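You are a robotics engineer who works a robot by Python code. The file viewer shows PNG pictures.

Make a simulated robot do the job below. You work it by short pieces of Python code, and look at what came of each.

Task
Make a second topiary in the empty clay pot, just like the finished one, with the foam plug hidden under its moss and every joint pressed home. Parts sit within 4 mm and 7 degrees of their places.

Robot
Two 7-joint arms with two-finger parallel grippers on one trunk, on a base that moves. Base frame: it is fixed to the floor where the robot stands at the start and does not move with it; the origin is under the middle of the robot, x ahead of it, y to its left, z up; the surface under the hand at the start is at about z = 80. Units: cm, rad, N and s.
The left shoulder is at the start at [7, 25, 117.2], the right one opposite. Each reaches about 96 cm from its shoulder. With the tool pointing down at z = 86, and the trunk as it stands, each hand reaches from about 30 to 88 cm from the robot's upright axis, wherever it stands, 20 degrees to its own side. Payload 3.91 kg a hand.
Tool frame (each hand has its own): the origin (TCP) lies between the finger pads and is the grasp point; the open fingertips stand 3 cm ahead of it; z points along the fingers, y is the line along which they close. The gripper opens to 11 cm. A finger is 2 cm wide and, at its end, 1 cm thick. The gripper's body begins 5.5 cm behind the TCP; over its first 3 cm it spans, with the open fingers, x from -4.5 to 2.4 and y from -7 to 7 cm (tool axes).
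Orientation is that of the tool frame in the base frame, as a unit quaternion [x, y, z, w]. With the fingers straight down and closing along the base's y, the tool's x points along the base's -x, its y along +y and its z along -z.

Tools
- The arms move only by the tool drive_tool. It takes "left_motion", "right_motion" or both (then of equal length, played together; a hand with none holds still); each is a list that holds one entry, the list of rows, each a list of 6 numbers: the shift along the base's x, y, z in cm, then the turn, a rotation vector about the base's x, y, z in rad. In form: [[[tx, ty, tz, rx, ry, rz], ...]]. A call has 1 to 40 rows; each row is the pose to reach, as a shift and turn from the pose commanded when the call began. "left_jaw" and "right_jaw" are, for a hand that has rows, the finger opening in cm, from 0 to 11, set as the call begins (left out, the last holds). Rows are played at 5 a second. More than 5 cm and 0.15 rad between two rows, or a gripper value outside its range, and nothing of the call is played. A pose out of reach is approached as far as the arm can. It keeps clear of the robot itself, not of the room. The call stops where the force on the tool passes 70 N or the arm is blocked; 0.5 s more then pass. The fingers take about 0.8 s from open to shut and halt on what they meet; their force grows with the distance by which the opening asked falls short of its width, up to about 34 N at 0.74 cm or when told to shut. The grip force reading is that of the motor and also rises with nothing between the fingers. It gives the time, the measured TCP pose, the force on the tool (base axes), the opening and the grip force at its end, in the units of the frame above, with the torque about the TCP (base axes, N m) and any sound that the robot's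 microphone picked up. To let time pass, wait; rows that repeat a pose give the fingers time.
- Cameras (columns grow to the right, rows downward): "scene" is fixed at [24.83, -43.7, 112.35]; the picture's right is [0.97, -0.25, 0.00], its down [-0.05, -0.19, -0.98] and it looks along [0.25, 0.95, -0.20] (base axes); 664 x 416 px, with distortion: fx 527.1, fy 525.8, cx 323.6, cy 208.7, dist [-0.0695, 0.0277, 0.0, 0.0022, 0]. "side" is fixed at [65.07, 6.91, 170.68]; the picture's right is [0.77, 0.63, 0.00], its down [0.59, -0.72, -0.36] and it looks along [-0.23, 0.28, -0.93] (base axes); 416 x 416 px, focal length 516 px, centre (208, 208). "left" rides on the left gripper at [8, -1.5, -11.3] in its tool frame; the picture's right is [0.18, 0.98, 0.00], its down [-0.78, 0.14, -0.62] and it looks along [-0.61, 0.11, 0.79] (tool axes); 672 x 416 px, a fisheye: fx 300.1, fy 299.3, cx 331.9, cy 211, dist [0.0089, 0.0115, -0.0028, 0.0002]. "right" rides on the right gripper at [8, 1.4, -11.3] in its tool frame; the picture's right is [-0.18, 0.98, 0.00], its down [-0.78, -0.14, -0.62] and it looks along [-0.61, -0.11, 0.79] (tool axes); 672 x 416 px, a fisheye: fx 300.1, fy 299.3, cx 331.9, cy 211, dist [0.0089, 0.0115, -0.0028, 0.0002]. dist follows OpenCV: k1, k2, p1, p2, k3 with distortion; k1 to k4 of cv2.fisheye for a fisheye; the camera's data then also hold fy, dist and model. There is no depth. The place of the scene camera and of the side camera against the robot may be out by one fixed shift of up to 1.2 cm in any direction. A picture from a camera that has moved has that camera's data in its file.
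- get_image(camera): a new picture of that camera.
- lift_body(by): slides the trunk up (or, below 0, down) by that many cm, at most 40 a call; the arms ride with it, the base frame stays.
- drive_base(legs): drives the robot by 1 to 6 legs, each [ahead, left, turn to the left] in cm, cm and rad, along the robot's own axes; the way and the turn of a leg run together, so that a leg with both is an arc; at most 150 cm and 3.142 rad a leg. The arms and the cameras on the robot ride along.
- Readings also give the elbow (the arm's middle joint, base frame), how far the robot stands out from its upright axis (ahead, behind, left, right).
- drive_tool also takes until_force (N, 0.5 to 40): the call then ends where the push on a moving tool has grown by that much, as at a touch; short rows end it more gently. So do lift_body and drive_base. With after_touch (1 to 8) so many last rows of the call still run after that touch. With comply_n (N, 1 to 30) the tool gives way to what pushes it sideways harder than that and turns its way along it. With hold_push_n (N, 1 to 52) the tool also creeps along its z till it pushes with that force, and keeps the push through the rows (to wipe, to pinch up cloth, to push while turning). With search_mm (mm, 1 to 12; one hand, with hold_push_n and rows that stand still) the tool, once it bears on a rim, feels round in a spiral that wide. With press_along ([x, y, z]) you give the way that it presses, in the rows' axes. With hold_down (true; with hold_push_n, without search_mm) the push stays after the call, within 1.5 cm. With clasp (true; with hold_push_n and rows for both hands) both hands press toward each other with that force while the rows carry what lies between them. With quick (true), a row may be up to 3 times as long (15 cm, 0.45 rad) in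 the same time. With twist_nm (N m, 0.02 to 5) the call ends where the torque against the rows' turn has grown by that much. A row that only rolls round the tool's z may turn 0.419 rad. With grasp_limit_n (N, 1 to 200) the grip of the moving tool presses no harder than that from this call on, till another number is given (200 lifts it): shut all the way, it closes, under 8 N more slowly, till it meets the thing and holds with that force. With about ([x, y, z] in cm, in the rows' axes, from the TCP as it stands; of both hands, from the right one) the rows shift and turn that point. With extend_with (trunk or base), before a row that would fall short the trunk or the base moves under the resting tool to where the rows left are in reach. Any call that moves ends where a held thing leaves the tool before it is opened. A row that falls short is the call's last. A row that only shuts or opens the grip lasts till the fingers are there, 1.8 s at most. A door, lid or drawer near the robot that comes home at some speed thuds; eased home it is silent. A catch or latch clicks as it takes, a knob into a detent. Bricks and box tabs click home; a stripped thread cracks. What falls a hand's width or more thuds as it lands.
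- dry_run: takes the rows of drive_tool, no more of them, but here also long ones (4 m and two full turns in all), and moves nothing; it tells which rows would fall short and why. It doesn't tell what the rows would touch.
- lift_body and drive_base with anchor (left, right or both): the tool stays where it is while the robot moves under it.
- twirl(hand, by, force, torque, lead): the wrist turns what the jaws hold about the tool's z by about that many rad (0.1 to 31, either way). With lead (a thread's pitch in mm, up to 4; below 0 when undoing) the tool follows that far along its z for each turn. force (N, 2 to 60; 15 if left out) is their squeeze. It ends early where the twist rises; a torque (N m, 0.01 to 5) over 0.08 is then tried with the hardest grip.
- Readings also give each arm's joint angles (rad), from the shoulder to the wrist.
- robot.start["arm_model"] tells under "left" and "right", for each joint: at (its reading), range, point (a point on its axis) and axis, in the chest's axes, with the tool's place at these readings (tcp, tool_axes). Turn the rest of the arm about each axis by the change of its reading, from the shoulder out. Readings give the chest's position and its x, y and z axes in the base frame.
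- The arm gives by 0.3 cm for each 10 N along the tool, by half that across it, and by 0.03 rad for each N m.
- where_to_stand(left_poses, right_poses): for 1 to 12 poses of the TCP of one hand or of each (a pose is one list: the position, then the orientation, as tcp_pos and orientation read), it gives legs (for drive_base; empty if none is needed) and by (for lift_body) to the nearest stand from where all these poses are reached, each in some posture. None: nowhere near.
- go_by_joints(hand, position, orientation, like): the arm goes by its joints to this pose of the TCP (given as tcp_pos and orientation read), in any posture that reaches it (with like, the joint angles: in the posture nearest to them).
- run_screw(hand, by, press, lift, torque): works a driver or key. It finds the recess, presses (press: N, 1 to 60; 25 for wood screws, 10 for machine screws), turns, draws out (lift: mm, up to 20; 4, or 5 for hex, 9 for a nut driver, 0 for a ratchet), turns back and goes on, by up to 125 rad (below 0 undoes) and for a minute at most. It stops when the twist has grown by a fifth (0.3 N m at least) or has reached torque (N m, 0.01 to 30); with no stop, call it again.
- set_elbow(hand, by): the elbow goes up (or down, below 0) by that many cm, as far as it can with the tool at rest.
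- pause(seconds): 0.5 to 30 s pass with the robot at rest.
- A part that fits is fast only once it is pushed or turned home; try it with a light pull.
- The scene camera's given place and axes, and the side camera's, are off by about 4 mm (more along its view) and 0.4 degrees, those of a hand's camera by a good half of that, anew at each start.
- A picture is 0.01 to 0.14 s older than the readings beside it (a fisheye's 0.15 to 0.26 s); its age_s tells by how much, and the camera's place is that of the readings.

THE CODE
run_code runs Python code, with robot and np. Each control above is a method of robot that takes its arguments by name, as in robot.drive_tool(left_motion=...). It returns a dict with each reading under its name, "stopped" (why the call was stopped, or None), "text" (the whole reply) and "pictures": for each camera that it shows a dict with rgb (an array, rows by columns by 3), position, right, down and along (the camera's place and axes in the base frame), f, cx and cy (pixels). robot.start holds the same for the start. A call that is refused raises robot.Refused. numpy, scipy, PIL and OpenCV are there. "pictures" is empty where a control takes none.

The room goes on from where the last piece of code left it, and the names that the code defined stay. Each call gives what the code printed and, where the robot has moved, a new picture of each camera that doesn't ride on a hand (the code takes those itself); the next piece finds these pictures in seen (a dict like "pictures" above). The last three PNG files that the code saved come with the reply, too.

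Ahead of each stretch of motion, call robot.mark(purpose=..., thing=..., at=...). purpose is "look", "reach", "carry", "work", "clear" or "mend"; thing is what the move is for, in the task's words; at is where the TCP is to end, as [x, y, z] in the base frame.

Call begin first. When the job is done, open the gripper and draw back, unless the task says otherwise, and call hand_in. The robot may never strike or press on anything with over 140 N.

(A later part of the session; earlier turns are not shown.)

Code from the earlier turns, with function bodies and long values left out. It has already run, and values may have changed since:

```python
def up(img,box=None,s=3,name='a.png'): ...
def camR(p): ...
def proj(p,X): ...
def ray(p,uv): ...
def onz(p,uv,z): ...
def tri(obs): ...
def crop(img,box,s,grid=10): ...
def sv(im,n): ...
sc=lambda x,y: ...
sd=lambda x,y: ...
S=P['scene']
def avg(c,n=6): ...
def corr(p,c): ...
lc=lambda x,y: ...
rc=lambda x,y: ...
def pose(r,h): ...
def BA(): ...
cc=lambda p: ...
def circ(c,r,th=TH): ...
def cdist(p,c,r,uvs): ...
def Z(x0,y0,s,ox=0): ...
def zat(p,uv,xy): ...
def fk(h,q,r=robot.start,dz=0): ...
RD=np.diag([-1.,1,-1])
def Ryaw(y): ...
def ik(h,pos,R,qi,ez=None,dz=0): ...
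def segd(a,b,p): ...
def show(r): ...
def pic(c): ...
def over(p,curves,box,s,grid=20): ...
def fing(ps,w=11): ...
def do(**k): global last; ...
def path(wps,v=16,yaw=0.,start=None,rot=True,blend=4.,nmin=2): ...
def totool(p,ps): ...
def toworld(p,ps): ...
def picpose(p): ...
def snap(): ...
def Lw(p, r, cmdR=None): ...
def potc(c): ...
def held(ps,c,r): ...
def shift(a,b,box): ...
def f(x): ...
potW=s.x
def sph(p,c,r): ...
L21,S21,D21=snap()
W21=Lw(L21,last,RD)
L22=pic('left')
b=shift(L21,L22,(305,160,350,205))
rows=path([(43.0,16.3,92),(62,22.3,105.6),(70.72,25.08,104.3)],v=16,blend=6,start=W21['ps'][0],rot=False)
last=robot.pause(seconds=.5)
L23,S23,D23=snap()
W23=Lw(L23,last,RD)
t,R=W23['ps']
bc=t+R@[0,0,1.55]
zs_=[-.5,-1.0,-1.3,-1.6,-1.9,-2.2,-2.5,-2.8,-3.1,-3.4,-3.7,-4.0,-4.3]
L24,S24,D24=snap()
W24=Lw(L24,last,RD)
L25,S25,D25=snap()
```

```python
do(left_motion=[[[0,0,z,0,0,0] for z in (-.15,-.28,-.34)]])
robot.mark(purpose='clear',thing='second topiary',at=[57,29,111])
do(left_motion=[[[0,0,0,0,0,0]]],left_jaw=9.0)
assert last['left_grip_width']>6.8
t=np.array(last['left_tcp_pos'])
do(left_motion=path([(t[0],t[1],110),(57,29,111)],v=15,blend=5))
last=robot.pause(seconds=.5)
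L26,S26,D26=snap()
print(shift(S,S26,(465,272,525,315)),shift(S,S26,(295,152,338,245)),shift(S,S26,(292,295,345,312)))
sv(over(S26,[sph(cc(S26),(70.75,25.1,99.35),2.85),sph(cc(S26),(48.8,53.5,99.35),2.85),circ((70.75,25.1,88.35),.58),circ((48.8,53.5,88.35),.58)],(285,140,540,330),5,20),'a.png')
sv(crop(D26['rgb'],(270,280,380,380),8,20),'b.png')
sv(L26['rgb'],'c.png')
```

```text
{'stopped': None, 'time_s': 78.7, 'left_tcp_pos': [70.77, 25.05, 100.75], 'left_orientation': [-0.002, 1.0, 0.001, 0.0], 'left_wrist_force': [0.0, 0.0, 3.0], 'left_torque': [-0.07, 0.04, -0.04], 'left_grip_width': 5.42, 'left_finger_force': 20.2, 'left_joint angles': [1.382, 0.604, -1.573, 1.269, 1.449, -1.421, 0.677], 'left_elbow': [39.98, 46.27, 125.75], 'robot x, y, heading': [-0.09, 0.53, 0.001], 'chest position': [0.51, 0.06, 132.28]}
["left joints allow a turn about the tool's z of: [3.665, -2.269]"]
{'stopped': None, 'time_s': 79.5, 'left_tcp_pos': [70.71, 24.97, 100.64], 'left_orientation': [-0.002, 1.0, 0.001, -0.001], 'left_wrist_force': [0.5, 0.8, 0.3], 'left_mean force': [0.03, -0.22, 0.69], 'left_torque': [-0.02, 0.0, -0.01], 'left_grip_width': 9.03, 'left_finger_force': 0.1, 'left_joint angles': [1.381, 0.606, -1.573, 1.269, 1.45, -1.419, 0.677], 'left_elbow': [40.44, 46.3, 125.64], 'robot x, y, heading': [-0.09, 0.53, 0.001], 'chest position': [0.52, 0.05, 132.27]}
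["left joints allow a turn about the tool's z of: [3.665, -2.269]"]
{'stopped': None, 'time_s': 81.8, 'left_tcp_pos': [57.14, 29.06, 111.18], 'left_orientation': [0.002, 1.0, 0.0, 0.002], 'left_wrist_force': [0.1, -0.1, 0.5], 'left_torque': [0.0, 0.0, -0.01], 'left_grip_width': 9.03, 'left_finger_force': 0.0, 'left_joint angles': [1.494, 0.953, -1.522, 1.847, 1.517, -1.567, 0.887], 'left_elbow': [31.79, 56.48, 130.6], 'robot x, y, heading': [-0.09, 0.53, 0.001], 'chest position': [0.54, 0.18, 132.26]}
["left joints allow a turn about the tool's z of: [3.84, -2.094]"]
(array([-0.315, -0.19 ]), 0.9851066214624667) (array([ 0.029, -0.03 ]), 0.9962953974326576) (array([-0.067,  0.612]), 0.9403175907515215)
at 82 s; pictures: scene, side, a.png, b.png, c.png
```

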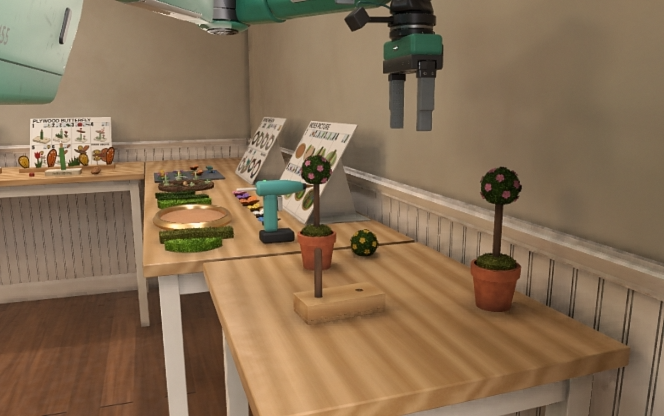

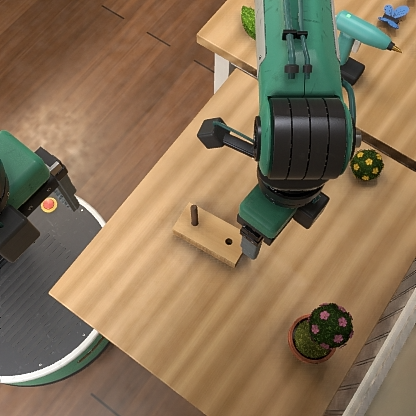

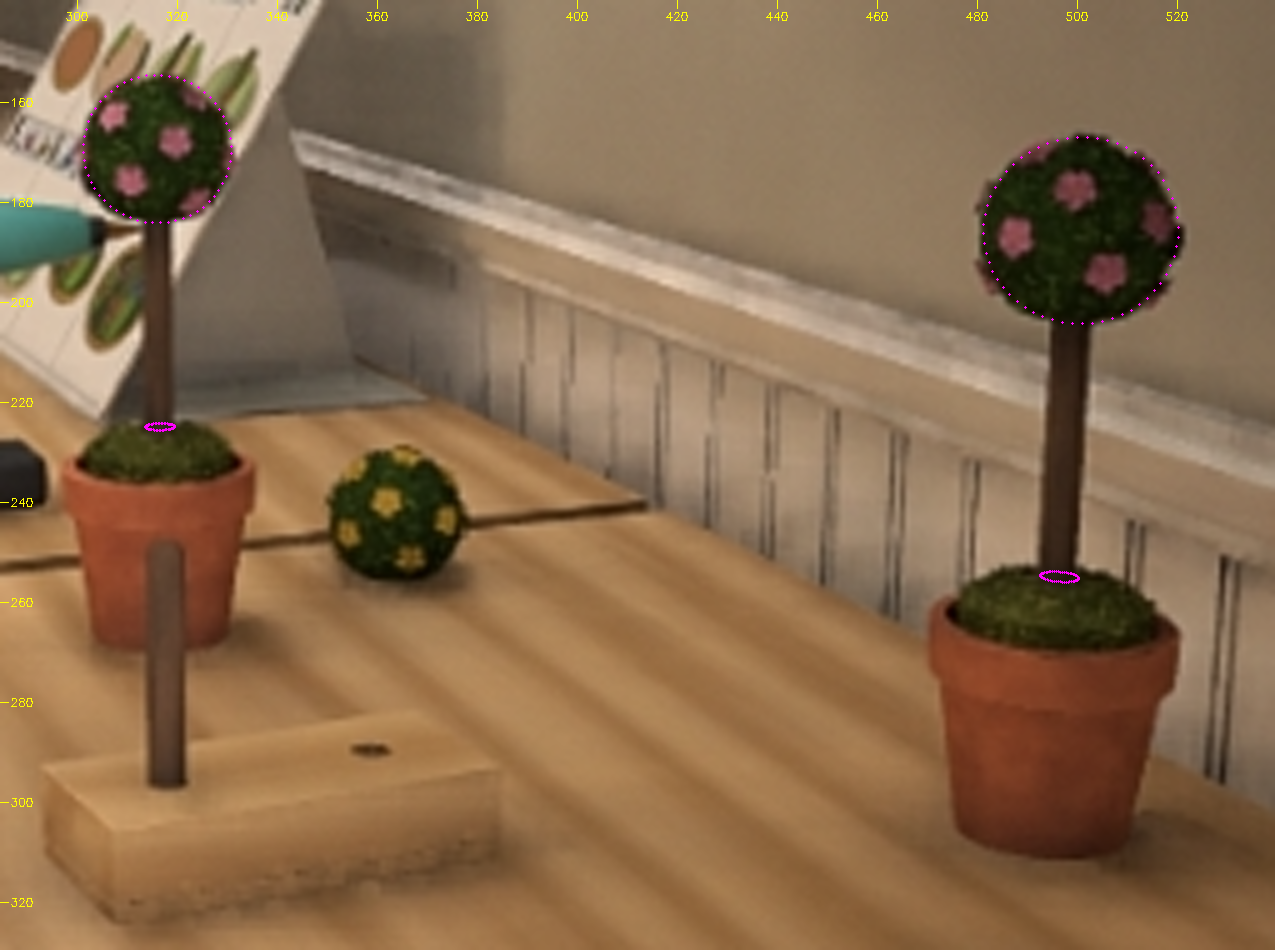

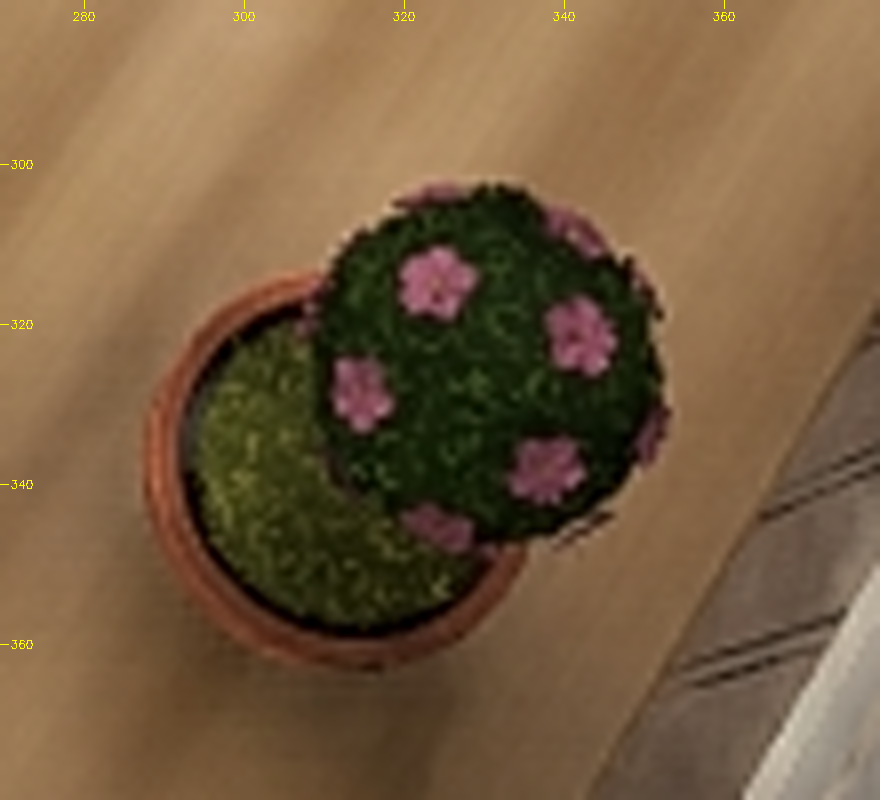

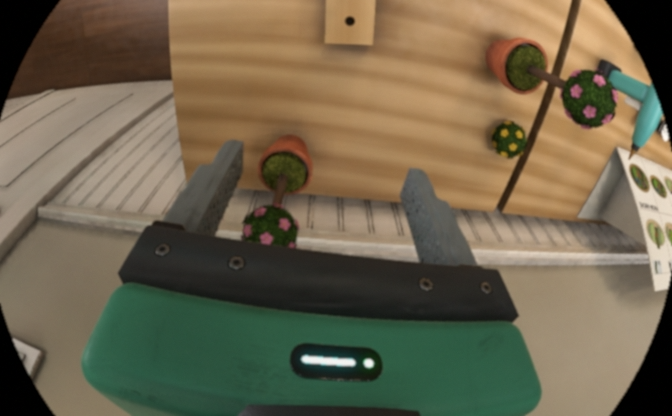

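Request:
hand_in()

```text
Handed in.
```

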